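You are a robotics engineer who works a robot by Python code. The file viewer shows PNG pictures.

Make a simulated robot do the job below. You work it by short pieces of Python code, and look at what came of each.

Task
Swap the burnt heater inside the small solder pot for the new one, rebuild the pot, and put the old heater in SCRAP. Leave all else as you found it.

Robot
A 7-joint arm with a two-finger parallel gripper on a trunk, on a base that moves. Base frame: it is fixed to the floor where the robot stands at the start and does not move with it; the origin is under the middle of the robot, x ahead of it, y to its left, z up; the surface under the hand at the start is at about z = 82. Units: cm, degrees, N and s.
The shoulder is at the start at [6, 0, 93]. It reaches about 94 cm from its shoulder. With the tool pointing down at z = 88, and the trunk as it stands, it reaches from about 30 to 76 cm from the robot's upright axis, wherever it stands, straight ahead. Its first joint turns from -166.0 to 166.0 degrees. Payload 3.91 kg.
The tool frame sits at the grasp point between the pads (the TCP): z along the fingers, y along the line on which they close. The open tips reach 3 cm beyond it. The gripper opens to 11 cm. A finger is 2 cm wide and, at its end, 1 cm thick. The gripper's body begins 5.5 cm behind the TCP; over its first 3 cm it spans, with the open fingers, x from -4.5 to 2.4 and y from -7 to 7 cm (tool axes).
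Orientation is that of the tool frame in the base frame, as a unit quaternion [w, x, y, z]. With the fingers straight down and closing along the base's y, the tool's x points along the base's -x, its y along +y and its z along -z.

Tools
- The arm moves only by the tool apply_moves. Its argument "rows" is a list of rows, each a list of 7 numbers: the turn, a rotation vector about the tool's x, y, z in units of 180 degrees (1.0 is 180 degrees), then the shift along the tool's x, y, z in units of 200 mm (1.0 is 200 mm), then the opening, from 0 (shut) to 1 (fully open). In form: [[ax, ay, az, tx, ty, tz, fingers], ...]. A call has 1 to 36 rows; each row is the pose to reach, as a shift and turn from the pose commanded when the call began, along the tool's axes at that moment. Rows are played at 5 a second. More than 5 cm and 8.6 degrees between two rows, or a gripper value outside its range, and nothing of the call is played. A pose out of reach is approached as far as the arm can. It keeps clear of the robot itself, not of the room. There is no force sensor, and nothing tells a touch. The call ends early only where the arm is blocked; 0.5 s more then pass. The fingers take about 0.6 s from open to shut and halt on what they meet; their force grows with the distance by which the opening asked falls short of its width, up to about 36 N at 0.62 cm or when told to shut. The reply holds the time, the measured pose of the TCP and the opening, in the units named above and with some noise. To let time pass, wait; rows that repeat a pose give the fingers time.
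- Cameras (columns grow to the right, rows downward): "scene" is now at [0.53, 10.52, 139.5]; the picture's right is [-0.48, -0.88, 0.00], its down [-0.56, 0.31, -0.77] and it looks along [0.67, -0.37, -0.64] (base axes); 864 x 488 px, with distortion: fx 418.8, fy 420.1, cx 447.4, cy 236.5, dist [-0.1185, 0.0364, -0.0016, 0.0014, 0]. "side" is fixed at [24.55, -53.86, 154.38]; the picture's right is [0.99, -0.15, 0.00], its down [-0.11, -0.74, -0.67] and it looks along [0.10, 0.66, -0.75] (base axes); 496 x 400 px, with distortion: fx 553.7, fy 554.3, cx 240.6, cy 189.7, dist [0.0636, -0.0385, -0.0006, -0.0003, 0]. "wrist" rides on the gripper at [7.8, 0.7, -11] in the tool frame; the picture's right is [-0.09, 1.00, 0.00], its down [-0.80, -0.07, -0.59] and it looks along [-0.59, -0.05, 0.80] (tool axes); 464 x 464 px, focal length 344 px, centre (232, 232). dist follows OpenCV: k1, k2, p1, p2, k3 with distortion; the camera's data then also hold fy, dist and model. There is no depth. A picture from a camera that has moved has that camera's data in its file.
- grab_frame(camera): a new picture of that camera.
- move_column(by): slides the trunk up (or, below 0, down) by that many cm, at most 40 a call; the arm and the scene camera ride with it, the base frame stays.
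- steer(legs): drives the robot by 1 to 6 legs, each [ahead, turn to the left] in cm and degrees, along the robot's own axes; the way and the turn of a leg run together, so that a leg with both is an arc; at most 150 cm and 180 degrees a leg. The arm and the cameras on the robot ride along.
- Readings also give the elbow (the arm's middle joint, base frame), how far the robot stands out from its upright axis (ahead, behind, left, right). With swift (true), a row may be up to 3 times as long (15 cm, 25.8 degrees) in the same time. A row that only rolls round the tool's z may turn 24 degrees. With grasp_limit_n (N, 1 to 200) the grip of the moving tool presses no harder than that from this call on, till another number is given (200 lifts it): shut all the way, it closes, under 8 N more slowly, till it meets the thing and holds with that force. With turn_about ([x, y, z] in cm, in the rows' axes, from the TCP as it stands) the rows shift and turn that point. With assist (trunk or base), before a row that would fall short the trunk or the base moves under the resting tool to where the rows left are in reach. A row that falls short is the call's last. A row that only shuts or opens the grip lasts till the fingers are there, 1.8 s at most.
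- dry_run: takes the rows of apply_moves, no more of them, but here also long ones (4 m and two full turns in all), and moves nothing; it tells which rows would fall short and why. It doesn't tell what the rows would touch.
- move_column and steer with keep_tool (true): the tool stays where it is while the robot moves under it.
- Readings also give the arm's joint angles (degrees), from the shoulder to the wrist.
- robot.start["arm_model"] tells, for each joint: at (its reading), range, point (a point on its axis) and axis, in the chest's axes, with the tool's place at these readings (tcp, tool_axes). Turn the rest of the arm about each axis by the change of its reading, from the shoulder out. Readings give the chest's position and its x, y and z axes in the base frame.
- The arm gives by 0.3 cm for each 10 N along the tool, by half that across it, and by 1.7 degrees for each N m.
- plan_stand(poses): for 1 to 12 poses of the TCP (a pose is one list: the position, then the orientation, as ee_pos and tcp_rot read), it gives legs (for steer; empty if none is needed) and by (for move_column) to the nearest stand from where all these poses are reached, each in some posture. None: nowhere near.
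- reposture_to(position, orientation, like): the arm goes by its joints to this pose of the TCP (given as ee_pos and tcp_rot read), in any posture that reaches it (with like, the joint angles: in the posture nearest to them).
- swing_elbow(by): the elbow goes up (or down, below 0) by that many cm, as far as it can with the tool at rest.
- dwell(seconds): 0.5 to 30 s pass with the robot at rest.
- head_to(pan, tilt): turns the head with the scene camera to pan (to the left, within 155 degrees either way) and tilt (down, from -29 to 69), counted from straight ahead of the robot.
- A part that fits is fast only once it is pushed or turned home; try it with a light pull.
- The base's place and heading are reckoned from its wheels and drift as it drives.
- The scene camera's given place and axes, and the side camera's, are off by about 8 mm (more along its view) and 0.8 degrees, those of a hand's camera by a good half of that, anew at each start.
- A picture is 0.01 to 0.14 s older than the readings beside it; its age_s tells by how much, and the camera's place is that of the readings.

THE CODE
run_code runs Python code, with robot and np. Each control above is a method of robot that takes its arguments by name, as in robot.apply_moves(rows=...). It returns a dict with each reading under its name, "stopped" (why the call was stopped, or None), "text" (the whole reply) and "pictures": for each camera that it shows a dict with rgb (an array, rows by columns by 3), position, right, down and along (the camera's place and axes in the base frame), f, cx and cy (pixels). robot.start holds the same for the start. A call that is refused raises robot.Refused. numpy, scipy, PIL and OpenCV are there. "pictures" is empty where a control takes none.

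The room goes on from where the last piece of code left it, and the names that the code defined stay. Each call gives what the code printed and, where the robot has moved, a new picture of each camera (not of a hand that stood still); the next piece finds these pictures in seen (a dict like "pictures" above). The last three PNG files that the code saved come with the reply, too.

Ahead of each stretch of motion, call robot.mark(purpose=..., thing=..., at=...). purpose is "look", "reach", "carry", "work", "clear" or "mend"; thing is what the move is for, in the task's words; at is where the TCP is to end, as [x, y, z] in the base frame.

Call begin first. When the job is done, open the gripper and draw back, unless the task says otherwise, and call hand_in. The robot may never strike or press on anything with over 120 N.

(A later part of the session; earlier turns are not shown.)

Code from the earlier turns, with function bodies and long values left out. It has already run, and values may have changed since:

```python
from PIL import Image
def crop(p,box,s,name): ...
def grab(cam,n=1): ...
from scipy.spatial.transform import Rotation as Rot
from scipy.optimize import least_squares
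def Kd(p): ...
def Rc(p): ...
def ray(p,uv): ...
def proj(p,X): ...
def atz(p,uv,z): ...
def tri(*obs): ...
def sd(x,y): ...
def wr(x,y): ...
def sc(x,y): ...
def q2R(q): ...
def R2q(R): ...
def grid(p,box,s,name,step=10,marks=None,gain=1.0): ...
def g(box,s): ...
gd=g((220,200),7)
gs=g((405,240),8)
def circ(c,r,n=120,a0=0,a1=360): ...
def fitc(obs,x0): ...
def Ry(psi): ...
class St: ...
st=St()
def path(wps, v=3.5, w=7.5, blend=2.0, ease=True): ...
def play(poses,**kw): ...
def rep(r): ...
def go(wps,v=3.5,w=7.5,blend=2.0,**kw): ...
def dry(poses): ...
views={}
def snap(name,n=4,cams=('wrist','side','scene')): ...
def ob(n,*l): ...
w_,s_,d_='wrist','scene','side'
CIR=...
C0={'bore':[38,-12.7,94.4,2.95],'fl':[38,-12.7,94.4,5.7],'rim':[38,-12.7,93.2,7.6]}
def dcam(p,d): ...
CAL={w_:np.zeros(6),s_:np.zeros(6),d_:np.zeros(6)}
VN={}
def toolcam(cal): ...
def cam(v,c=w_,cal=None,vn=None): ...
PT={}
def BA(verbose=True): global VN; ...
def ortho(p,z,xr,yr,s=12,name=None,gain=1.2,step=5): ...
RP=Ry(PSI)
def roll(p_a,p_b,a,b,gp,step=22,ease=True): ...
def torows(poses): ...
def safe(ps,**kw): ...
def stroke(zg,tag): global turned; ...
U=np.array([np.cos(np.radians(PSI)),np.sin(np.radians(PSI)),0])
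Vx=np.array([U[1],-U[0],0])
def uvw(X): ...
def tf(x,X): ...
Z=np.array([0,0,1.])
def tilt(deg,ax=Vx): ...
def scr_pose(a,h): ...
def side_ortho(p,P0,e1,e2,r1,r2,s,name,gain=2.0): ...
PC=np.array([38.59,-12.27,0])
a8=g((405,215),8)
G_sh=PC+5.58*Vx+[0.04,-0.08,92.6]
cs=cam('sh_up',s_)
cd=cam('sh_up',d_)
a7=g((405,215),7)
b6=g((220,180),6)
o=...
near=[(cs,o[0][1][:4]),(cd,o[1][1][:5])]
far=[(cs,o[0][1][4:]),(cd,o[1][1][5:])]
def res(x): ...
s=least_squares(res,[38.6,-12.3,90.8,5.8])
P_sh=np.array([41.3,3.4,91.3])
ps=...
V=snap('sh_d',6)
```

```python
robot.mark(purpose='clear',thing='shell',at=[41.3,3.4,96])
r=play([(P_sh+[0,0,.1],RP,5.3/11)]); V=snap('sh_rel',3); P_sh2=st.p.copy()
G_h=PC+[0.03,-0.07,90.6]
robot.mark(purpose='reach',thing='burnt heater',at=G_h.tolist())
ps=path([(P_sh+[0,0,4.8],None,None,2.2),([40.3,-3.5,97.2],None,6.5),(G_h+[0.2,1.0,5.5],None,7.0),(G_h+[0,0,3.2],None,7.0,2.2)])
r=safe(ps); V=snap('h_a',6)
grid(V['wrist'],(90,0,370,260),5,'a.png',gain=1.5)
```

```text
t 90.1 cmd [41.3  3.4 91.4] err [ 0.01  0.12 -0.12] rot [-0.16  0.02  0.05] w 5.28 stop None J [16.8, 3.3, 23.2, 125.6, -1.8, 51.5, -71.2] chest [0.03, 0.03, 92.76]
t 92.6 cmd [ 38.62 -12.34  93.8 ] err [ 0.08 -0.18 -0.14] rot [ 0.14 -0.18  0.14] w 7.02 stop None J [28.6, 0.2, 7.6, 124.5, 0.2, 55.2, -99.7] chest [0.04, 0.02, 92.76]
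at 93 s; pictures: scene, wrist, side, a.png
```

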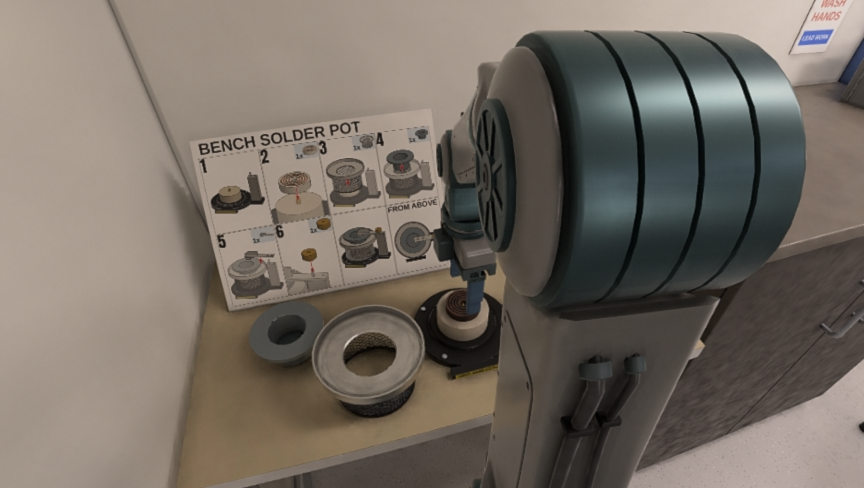

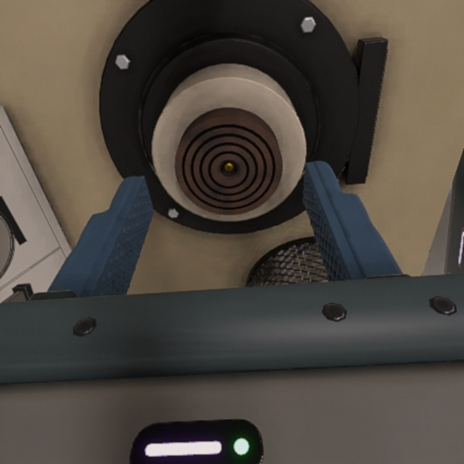

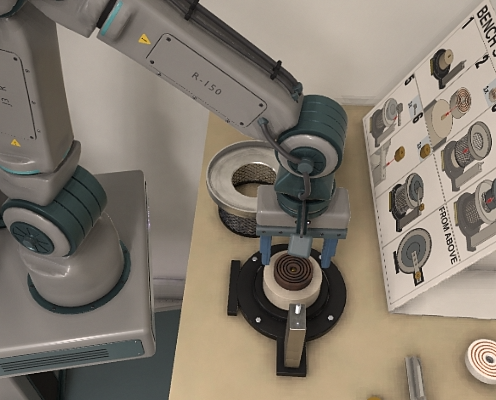

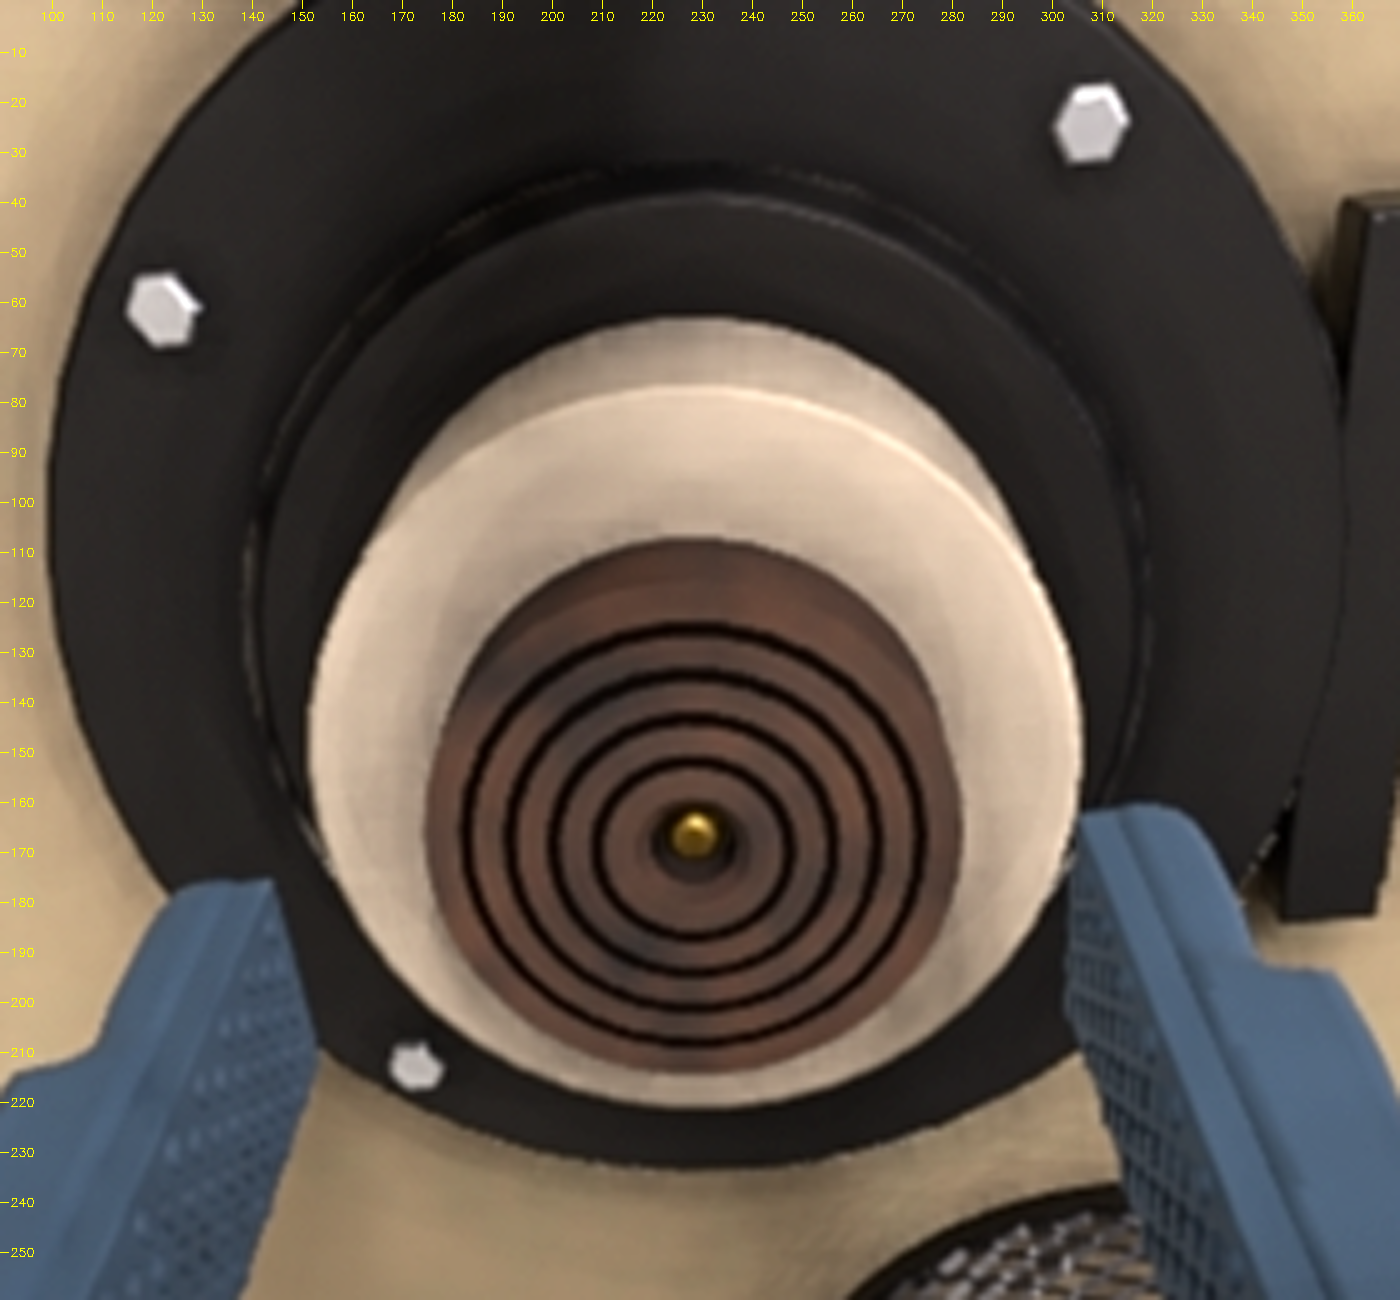

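```python
m5=g((90,0),5); n4=g((110,0),4); n3=g((110,0),3)
ob('scrN',('h_a',w_,m5(1090,127)));ob('scrF',('h_a',w_,m5(160,312)))
ob('scrF2',('h_a',w_,m5(416,1068)),('sh_d',d_,gd(708,400)),('sh_up',s_,a7(128,655)))
ob('scrN2',('sh_d',d_,gd(241,412)),('0',s_,gs(317,931)))
ob('hold',('h_a',w_,m5(694,843)),('sh_d',d_,gd(513,485)),('sh_a',w_,n4(865,548)),('sh_g',w_,n3(693,501)),('cr_up',s_,a8(468,702)))
ob('cnut',('sh_a',w_,(32.0,162.3)));
CIR['ped']=[('h_a',w_,[m5(*a) for a in [(308,745),(372,530),(500,425),(700,384),(900,440),(1040,590),(1083,740),(1010,955),(870,1068),(690,1109),(520,1070),(380,955)]]),
            ('sh_d',d_,[gd(*a) for a in [(304,520),(370,393),(510,348),(660,405),(716,525),(660,645),(510,697),(370,645)]])]
C0['ped']=[38.6,-12.3,87.3,4.25]
CIR['hring']=[('h_a',w_,[m5(*a) for a in [(467,835),(530,690),(692,628),(855,690),(920,835),(850,985),(692,1044),(535,988)]]),
              ('sh_a',w_,[n4(*a) for a in [(703,560),(760,440),(895,383),(1000,425),(1037,515),(980,645),(850,704)]])]
C0['hring']=[38.6,-12.3,88.6,2.35]
ob('heat',('scr_d',w_,g((0,190),8)(423,650)))
BA(False)
for n in ('hold','heat','scrN','scrF','scrN2','scrF2','nut','pinhole'): print(n,PT[n])
for n in C0: print(n,C0[n])
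for v in VN: print(v,VN[v],'true-cmd',views[v]['pm']+VN[v][:3]-views[v]['p'])
c=cam('h_a'); print('R heater',[np.hypot(*(atz(c,m5(*a),C0['hring'][2])[:2]-C0['hring'][:2])).round(2) for a in [(425,830),(963,830),(692,1075)]],[(z,np.hypot(*(atz(c,m5(692,536),z)[:2]-C0['hring'][:2])).round(2)) for z in (87,87.3,87.6)])
```

```text
cost 74.80064654006199 412 cal {'wrist': array([ 0.37, -0.02, -0.03,  0.21,  0.07, -0.06]), 'scene': array([-0.07,  0.22, -0.03,  0.28,  0.68,  0.4 ]), 'side': array([-0.04, -0.08, -0.62,  0.51, -0.27,  0.14])} sd [0.04 0.06 0.09 0.14 0.14 0.12] fing [0.94 3.   0.08]
hold [ 38.62 -12.24  88.26]
heat [ 62.12 -27.27  84.47]
scrN [ 32.9  -16.72  83.36]
scrF [ 43.17 -17.92  83.47]
scrN2 [34.05 -6.42 83.37]
scrF2 [44.35 -7.64 83.42]
nut [ 36.65 -21.82  95.9 ]
pinhole [ 36.3  -23.57  94.39]
bore [ 38.59 -12.23  93.35   3.01]
fl [ 38.61 -12.23  93.43   5.81]
rim [ 38.64 -12.21  91.95   7.75]
nuttop [ 36.65 -21.81  95.89   1.34]
hole [ 38.59 -12.27  90.75   3.8 ]
ped [ 38.62 -12.3   87.17   4.19]
hring [ 38.64 -12.2   88.4    2.34]
0 [-0.01  0.05 -0.03 -0.04  0.05  0.03] true-cmd [-0.01  0.04  0.  ]
1 [ 0.07  0.03 -0.01  0.04 -0.01 -0.01] true-cmd [-0.    0.03 -0.08]
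h_a [-0.04  0.06  0.01  0.05  0.08 -0.03] true-cmd [ 0.04 -0.12 -0.13]
nut_g [-0.07 -0.02 -0.   -0.    0.04  0.03] true-cmd [ 0.01  0.02 -0.16]
scr_a [ 0.06 -0.09  0.01  0.01 -0.06 -0.02] true-cmd [-0.06  0.1  -0.05]
scr_d [-0.02  0.01 -0.02 -0.    0.03  0.02] true-cmd [ 0.   -0.03 -0.01]
sh_a [ 0.02 -0.02  0.07 -0.02 -0.06 -0.02] true-cmd [-0.04  0.11 -0.15]
sh_g [ 0.01 -0.04 -0.02 -0.03 -0.02  0.03] true-cmd [-0.01  0.07 -0.09]
R heater [np.float64(2.76), np.float64(2.79), np.float64(2.77)] [(87, np.float64(2.79)), (87.3, np.float64(2.89)), (87.6, np.float64(2.98))]
at 93 s; pictures: none, as the robot has not moved
```

```python
G_h=np.array([38.62,-12.22,90.47])
robot.mark(purpose='reach',thing='burnt heater',at=G_h.tolist())
r=safe(path([(G_h,RP,6.6,1.6)])+[(G_h,RP,0.0)]); V=snap('h_g',6)
robot.mark(purpose='work',thing='burnt heater: pull it off its pin',at=(G_h+[0,0,.7]).tolist())
r=safe(path([(G_h+[0,0,.7],RP,None,0.5)])); V=snap('h_p')
grid(views['h_g']['wrist'],(90,20,370,280),4,'a.png',gain=1.5)
grid(V['wrist'],(90,20,370,280),4,'b.png',gain=1.5)
```

```text
t 95.1 cmd [ 38.62 -12.22  90.47] err [ 0.02  0.14 -0.16] rot [ 0.07 -0.09  0.14] w 5.31 stop None J [28.1, 3.0, 7.7, 127.6, -0.4, 49.4, -98.8] chest [0.03, 0.02, 92.76]
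t 96.1 cmd [ 38.62 -12.22  91.17] err [ 0.03  0.11 -0.07] rot [ 0.07 -0.09  0.14] w 5.31 stop None J [28.2, 2.3, 7.6, 126.9, -0.2, 50.7, -99.1] chest [0.03, 0.02, 92.76]
at 96 s; pictures: scene, wrist, side, a.png, b.png
```

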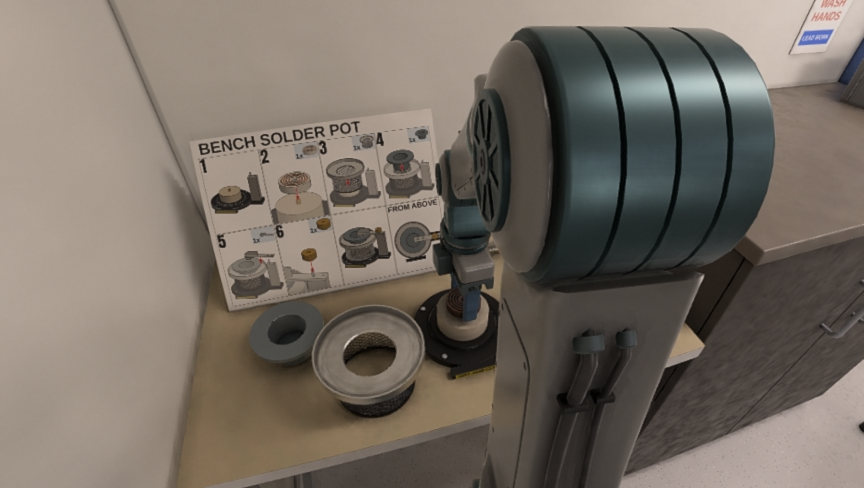

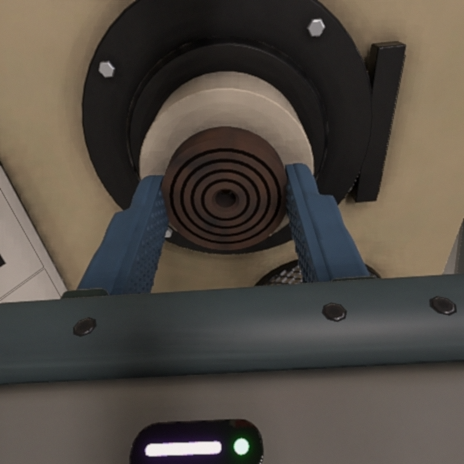

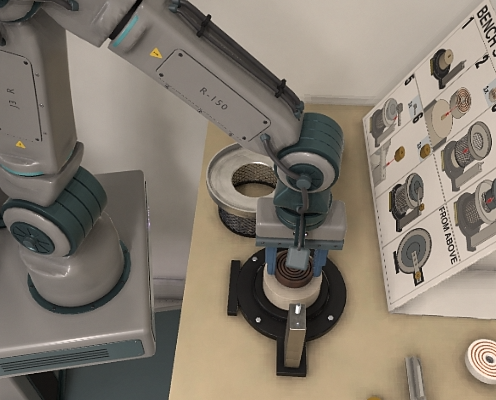

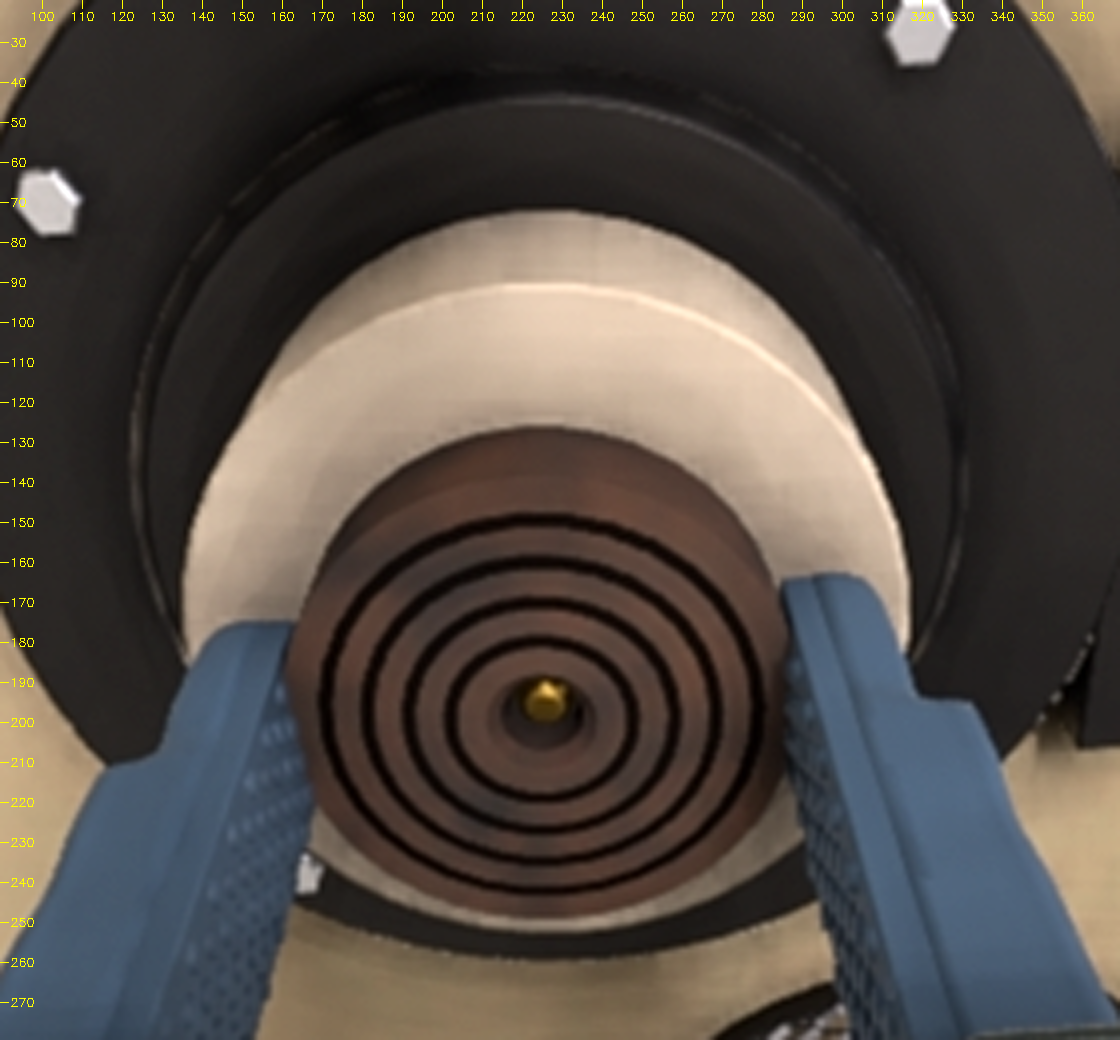

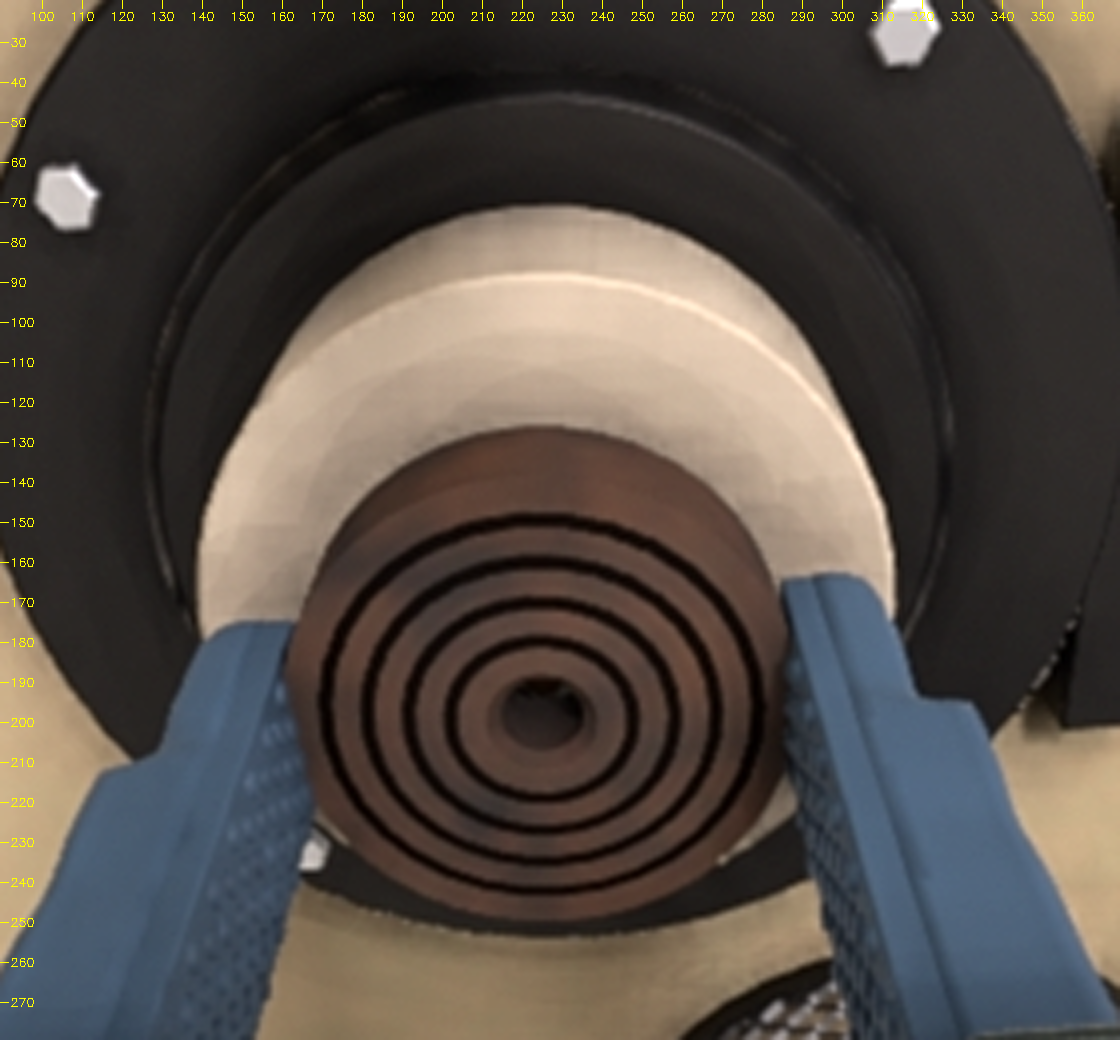

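```python
cs=cam('cr_d',s_)
grid(views['cr_d']['scene'],(555,250,685,345),9,'a.png',gain=1.4)
a=ortho(cs,84.5,(15,45),(-52,-26),22,None,step=5); b=ortho(cam('nut_u-56'),84.5,(15,45),(-52,-26),22,None,step=5); c=ortho(cam('nut_g2'),84.5,(15,45),(-52,-26),22,None,step=5)
Image.fromarray(np.hstack([a,b,c])).save('b.png')
```

```text
at 96 s; pictures: a.png, b.png
```

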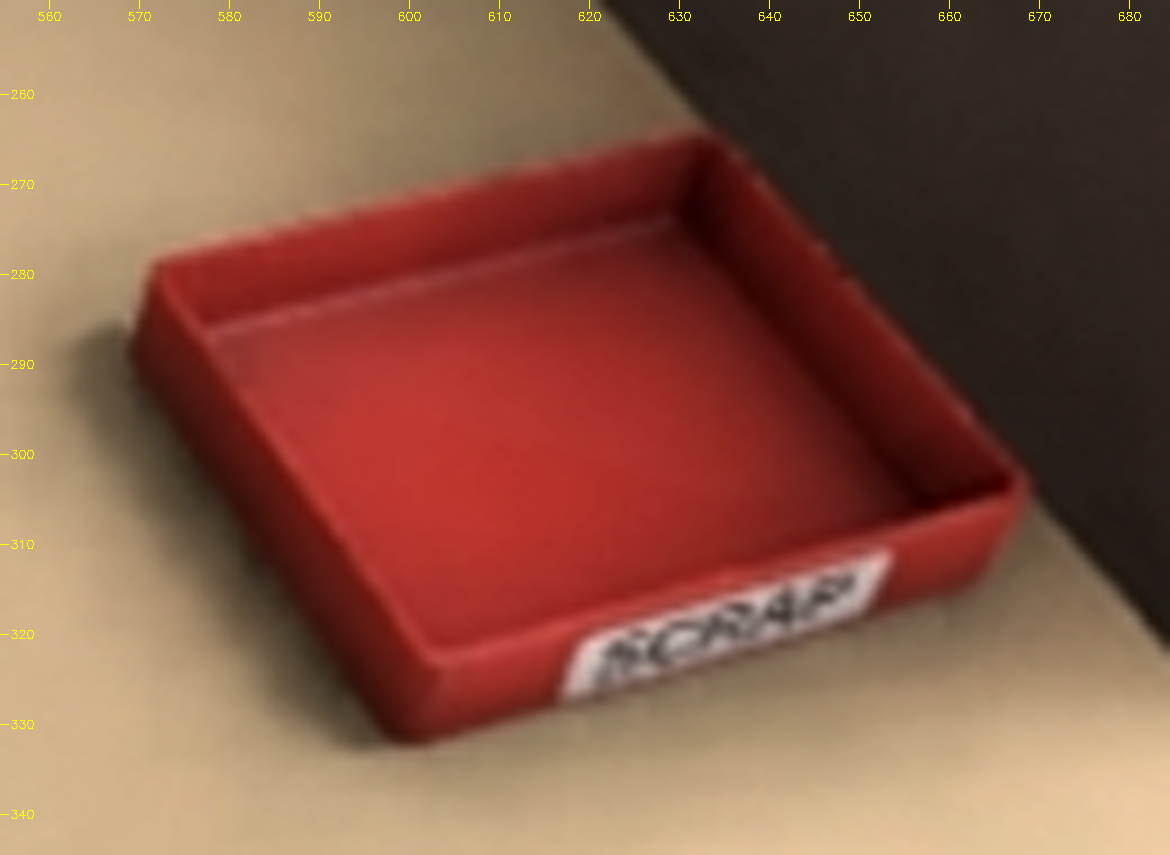

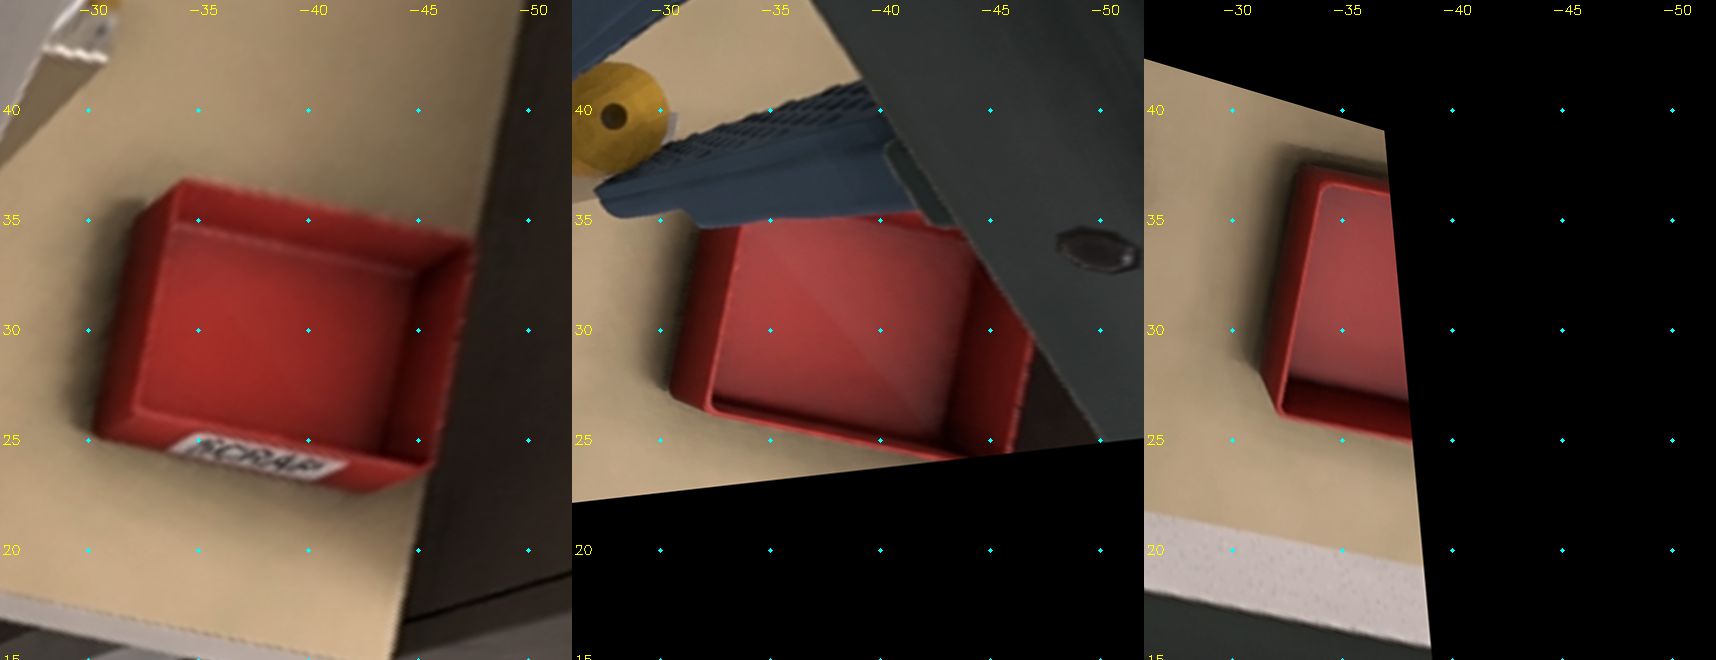

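```python
cs=cam('cr_d',s_)
E=[atz(cs,uv,82.15) for uv in [(567,189),(621,250),(704,344)]]; print('table right edge',E)
n=np.cross(E[2]-E[0],Z); n/=np.linalg.norm(n)
def hit(p,uv,P0,n):
    o,v=ray(p,uv); return o+v*((P0-o)@n)/(v@n)
print('cabinet top',[hit(cs,uv,E[0],n) for uv in [(581,108),(670,186),(757,262)]])
cs=cam('1',s_); nc=np.array([np.cos(np.radians(30))*Vx[0],np.cos(np.radians(30))*Vx[1],-np.sin(np.radians(30))])
nc=np.cross(PT['cnut']-PT['ccor'],U); nc/=np.linalg.norm(nc)
for uv in [(430,109),(451,250),(190,141),(229,311)]:
    X=hit(cs,uv,PT['ccor'],nc); print('card',X,'rel heater (Vx,U)',((X-PT['heat'])@Vx).round(1),((X-PT['heat'])@U).round(1))
am=robot.start['arm_model']
def fk(J,chest):
    T=np.eye(4); out=[]
    for i in range(7):
        a=np.array(am['axis'][i]); p=np.array(am['point'][i]); out.append(((T@np.r_[p,1])[:3]+chest,T[:3,:3]@a))
        R=Rot.from_rotvec(np.radians(J[i]-am['at'][i])*a/np.linalg.norm(a)).as_matrix(); M=np.eye(4); M[:3,:3]=R; M[:3,3]=p-R@p; T=T@M
    return out
def disc(c,a,r):
    e1=np.cross(a,Z); e1/=np.linalg.norm(e1); e2=np.cross(a,e1); t=np.linspace(0,2*np.pi,50)[:,None]; return c+r*(np.cos(t)*e1+np.sin(t)*e2)
o=fk([3.8,23.3,25.5,104.8,-11.5,54.9,-51.9],np.array([0,0,92.78])); c6,a6=o[5]; print(c6,a6)
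ms=[disc(c6+a6*d,a6,4.5) for d in (-5,0,5)]
grid(views['cr_d']['scene'],(180,140,340,320),5,'a.png',gain=1.4,marks=[proj(cam('cr_d',s_),m) for m in ms])
o=fk([31.0,6.4,12.6,112.5,-1.6,61.1,-96.2],np.array([0,0,92.76])); c6,a6=o[5]
ms=[disc(c6+a6*d,a6,4.5) for d in (-5,0,5)]
grid(views['sh_a']['side'],(280,50,440,270),5,'b.png',gain=1.2,marks=[proj(cam('sh_a',d_),m) for m in ms])
grid(views['sh_a']['scene'],(390,60,520,280),5,'c.png',gain=1.5,marks=[proj(cam('sh_a',s_),m) for m in ms])
```

```text
table right edge [array([ 62.89, -55.84,  82.15]), array([ 39.84, -50.93,  82.15]), array([ 15.45, -46.07,  82.15])]
cabinet top [array([ 63.76, -56.02, 102.86]), array([ 34.24, -49.94, 101.49]), array([ 15.5 , -46.08, 101.07])]
card [ 66.3  -20.55 108.49] rel heater (Vx,U) 2.8 7.4
card [ 53.49 -18.1   85.29] rel heater (Vx,U) -10.3 7.3
card [ 74.75  20.15 108.78] rel heater (Vx,U) 2.9 49.0
card [60.38 23.54 82.54] rel heater (Vx,U) -11.8 49.4
[ 51.93  13.6  109.06] [-0.45  0.89  0.01]
at 96 s; pictures: a.png, b.png, c.png
```

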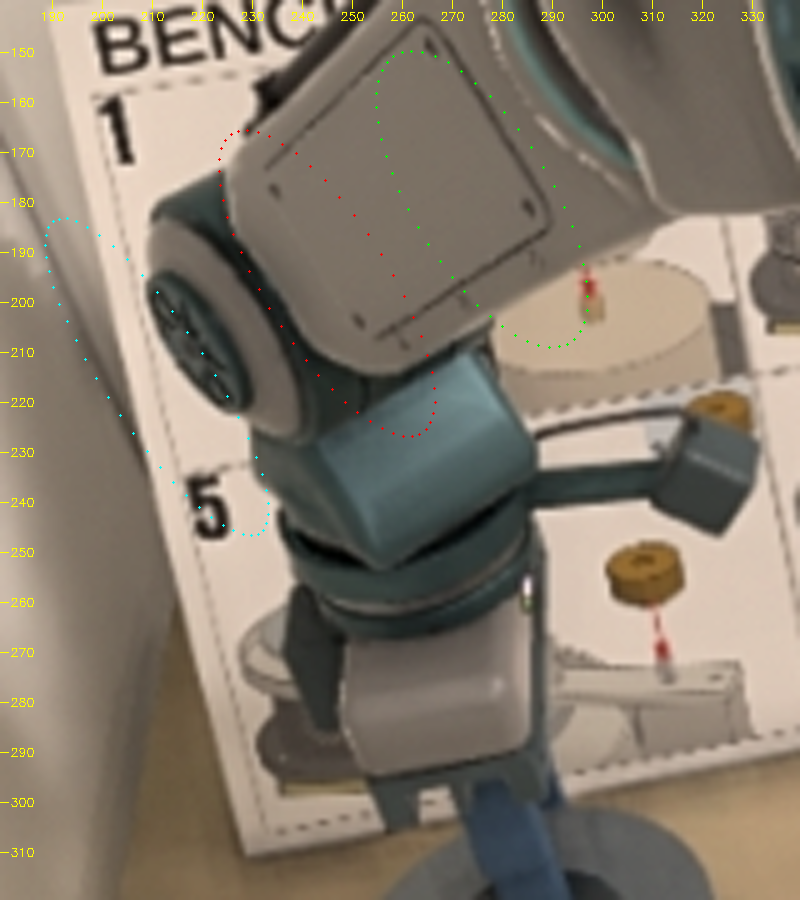

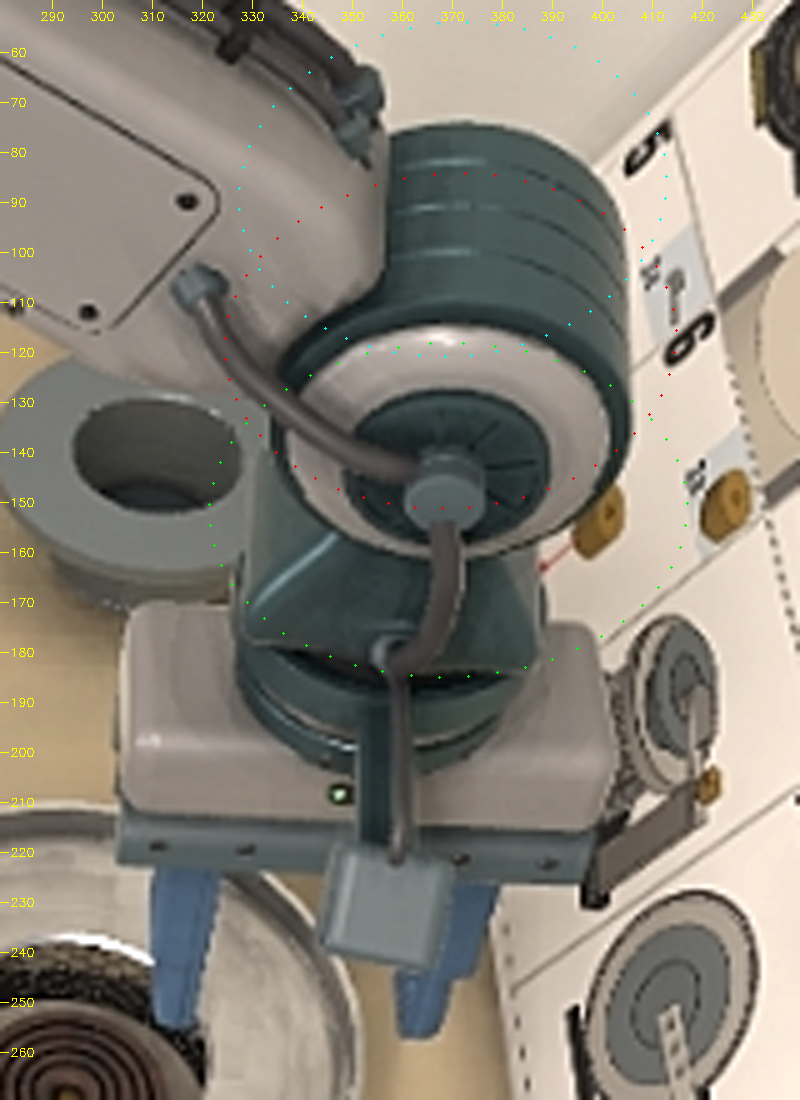

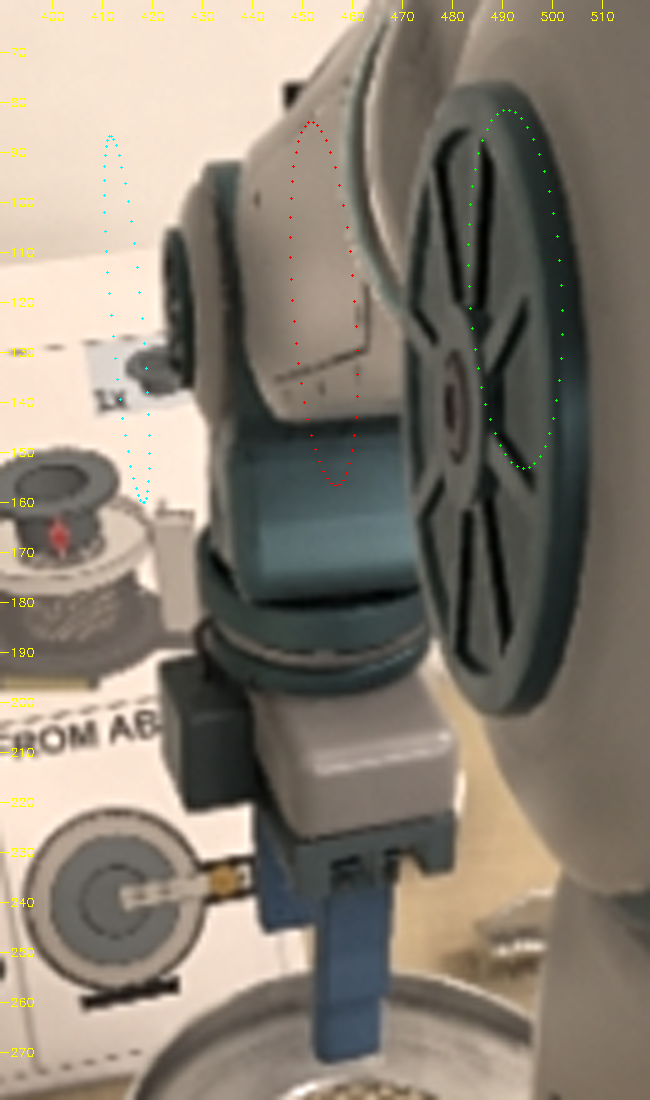

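```python
P_bin=np.array([30.4,-38.8,85.6]); RB=Ry(25)
robot.mark(purpose='carry',thing='burnt heater to SCRAP',at=P_bin.tolist())
ps=path([(G_h+[0,0,3.2],None,None,2.0),([35.5,-15.5,100.3],Ry(72),None),([31.5,-29,100.3],Ry(48),None),([30.5,-38,95],Ry(30),None),(P_bin+[0,0,4.2],RB,None,2.5)])
print(len(ps)); r=safe(ps); V=snap('bin_a',3)
c=cam('bin_a')
grid(V['wrist'],(0,0,464,320),3,'a.png',gain=1.4,step=20,marks=[proj(c,circ([30.4,-38.8,82.4],2.8)),proj(c,[[36.7,-34.2,84.6],[34.1,-47.5,84.6],[23.7,-45.5,84.6],[26.2,-32.2,84.6]])])
```

```text
15
t 99.5 cmd [ 30.4 -38.8  89.8] err [-0.05 -0.03  0.01] rot [0.22 0.05 0.18] w 5.31 stop None J [51.9, 18.3, -7.3, 108.1, 2.9, 54.0, -85.8] chest [0.03, 0.01, 92.74]
at 100 s; pictures: scene, wrist, side, a.png
```

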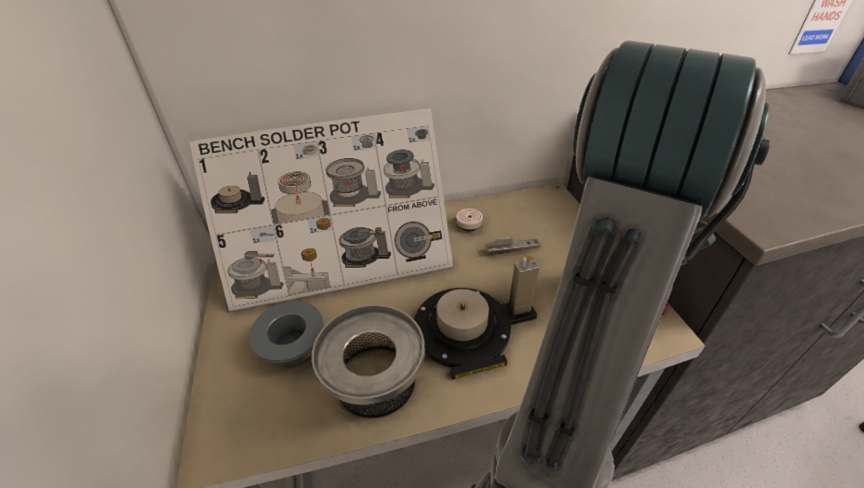

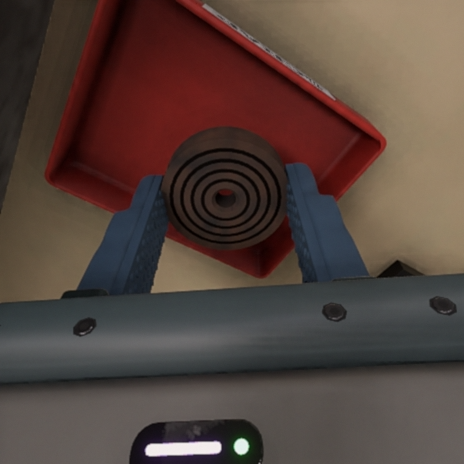

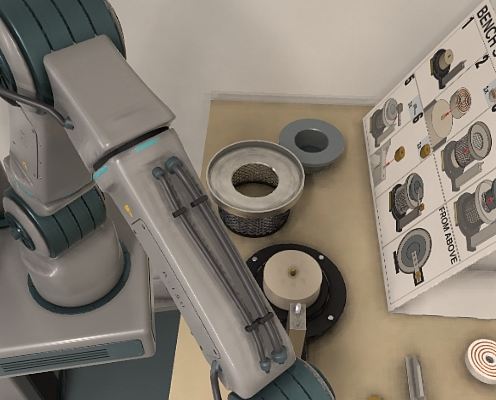

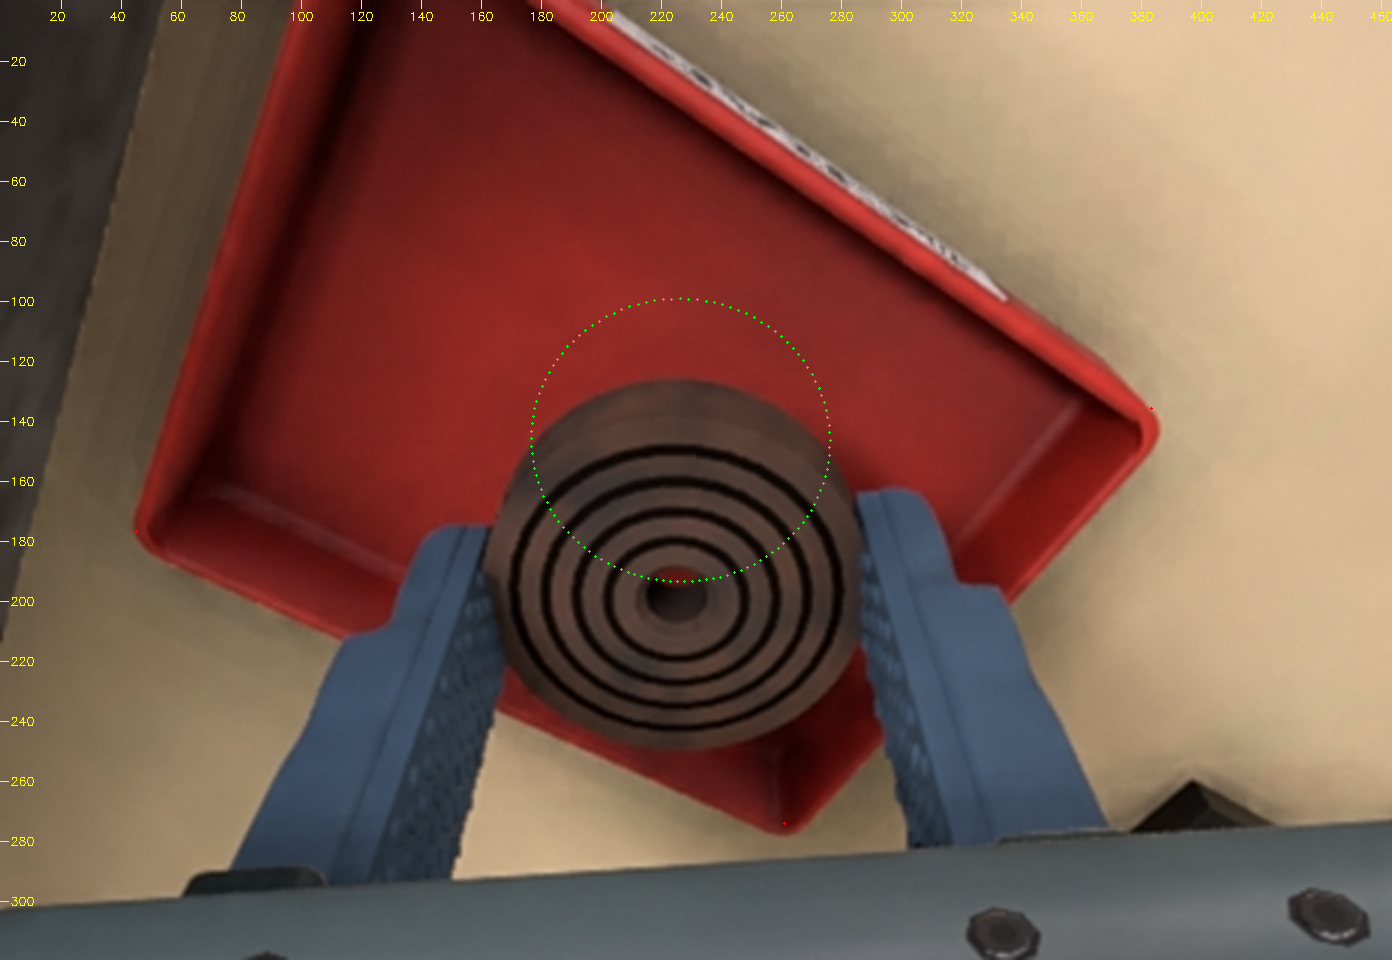

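```python
robot.mark(purpose='carry',thing='burnt heater to SCRAP',at=P_bin.tolist())
r=safe(path([(P_bin+[0,0,1],None,None,1.8),(P_bin,None,None,0.7)]))
robot.mark(purpose='clear',thing='burnt heater',at=(P_bin+[0,0,5]).tolist())
r=play([(P_bin+[0,0,.1],RB,6.5/11)]); V=snap('bin_rel',2)
G_n=np.array([62.12,-27.27,86.5])
robot.mark(purpose='reach',thing='new heater',at=G_n.tolist())
ps=path([(P_bin+[0,0,5],None,None,2.2),([40,-37,93.5],Ry(45),7.0),([55,-31,93],RP,None),(G_n+[-0.5,-0.2,5],RP,None),(G_n+[0,0,3.2],RP,None,2.0)])
print(len(ps)); r=safe(ps); V=snap('n_a',6)
grid(V['wrist'],(120,60,340,260),6,'a.png',gain=1.2,marks=[proj(cam('n_a'),circ(PT['heat'],2.77))])
grid(views['bin_rel']['wrist'],(0,0,464,320),2,'b.png',gain=1.4,step=0)
```

```text
t 100.9 cmd [ 30.4 -38.8  85.6] err [-0.02  0.01  0.04] rot [0.   0.   0.41] w 5.31 stop None J [52.2, 21.6, -7.0, 110.9, 3.6, 47.8, -86.4] chest [0.02, 0.02, 92.74]
t 101.6 cmd [ 30.4 -38.8  85.7] err [-0.06 -0.12 -0.13] rot [ 0.02 -0.11 -0.04] w 6.48 stop None J [52.1, 21.6, -7.1, 110.9, 3.7, 47.7, -85.9] chest [0.03, 0.01, 92.73]
15
t 105.0 cmd [ 62.12 -27.27  89.7 ] err [-0.05  0.   -0.06] rot [ 0.23 -0.1  -0.11] w 6.98 stop None J [30.7, 42.2, 8.3, 68.2, -5.7, 69.9, -100.9] chest [0.03, 0.01, 92.74]
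at 105 s; pictures: scene, wrist, side, a.png, b.png
```

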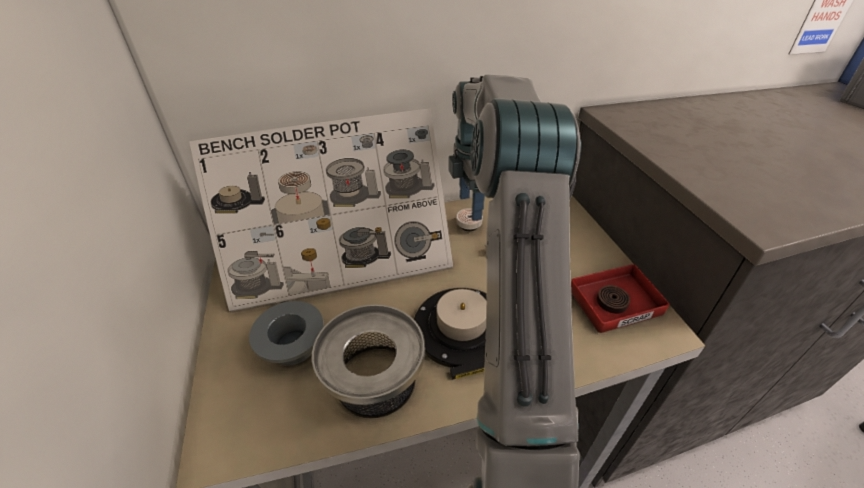

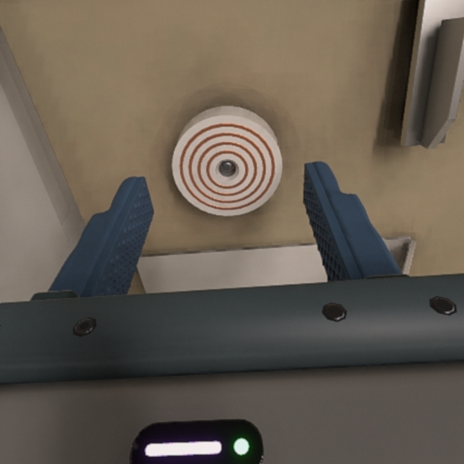

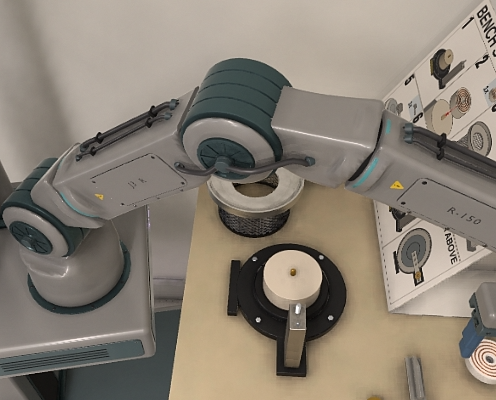

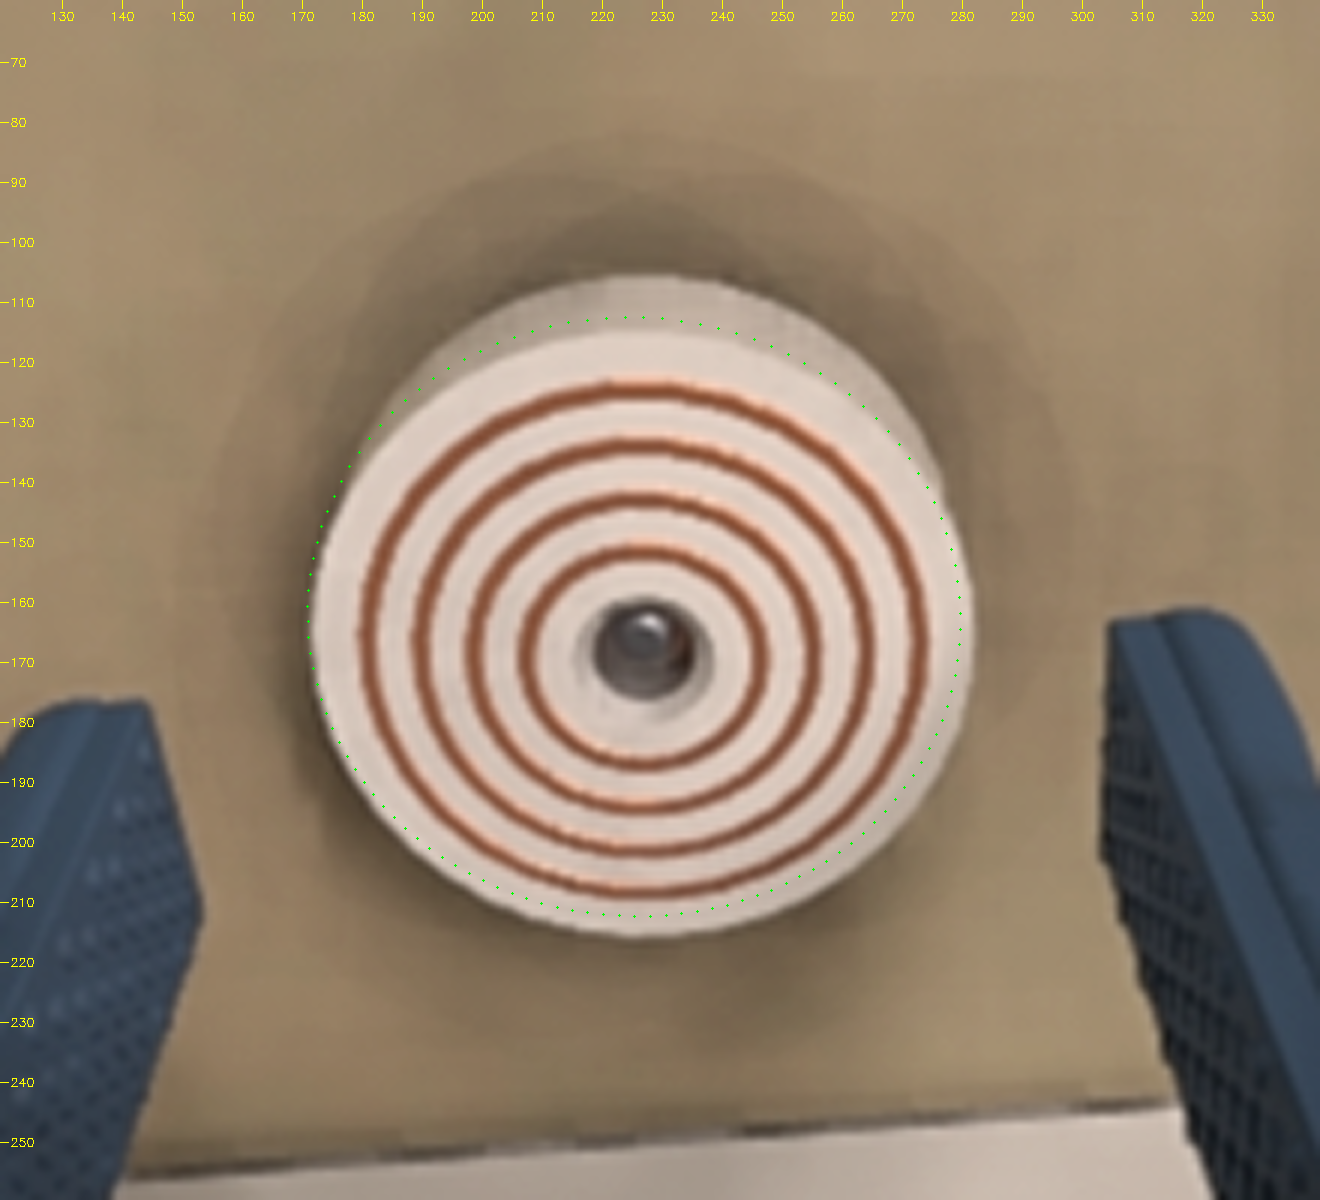

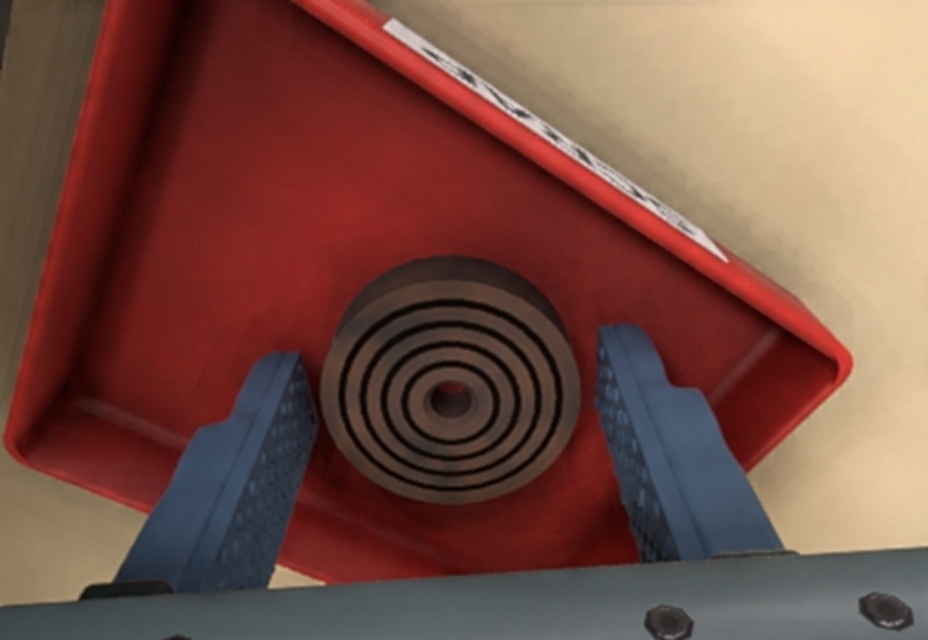

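```python
from scipy.ndimage import map_coordinates, gaussian_filter
from scipy.optimize import minimize
def ringfit(c,img,x0,radii=(2.34,1.89,1.44,0.99),ch=1,flip=1):
    I=gaussian_filter(img[:,:,ch].astype(float),0.8)
    def f(x):
        t=0
        for R in radii:
            uv=proj(c,circ(x,R,90)); t+=map_coordinates(I,[uv[:,1],uv[:,0]],order=1).mean()*R
        return t
    best=min((minimize(f,np.array(x0)+d,method='Nelder-Mead',options=dict(xatol=1e-3,fatol=1e-3,initial_simplex=np.array(x0)+d+np.r_[np.zeros((1,3)),np.eye(3)*.08])) for d in [np.zeros(3),np.array([0,.1,0]),np.array([0,-.1,0]),np.array([.1,0,.1]),np.array([-.1,0,.1])]),key=lambda s:s.fun)
    return best.x,round(best.fun,1)
t=toolcam(CAL)
print('old in tool',ringfit(t,views['h_g']['wrist']['rgb'],[0,0,1.9]))
print('old world',ringfit(cam('h_a'),views['h_a']['wrist']['rgb'],[38.63,-12.2,88.4]))
print('new world',ringfit(cam('n_a'),views['n_a']['wrist']['rgb'],[62.06,-27.15,84.55]))
print('new in tool',ringfit(t,views['n_a']['wrist']['rgb'],[-0.1,0.1,5.1]))
```

```text
old in tool (array([ 0.  , -0.01,  1.92]), np.float64(63.0))
old world (array([ 38.63, -12.22,  88.4 ]), np.float64(89.2))
new world (array([ 62.08, -27.15,  84.6 ]), np.float64(591.1))
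new in tool (array([-0.11,  0.02,  5.07]), np.float64(591.6))
at 105 s; pictures: none, as the robot has not moved
```

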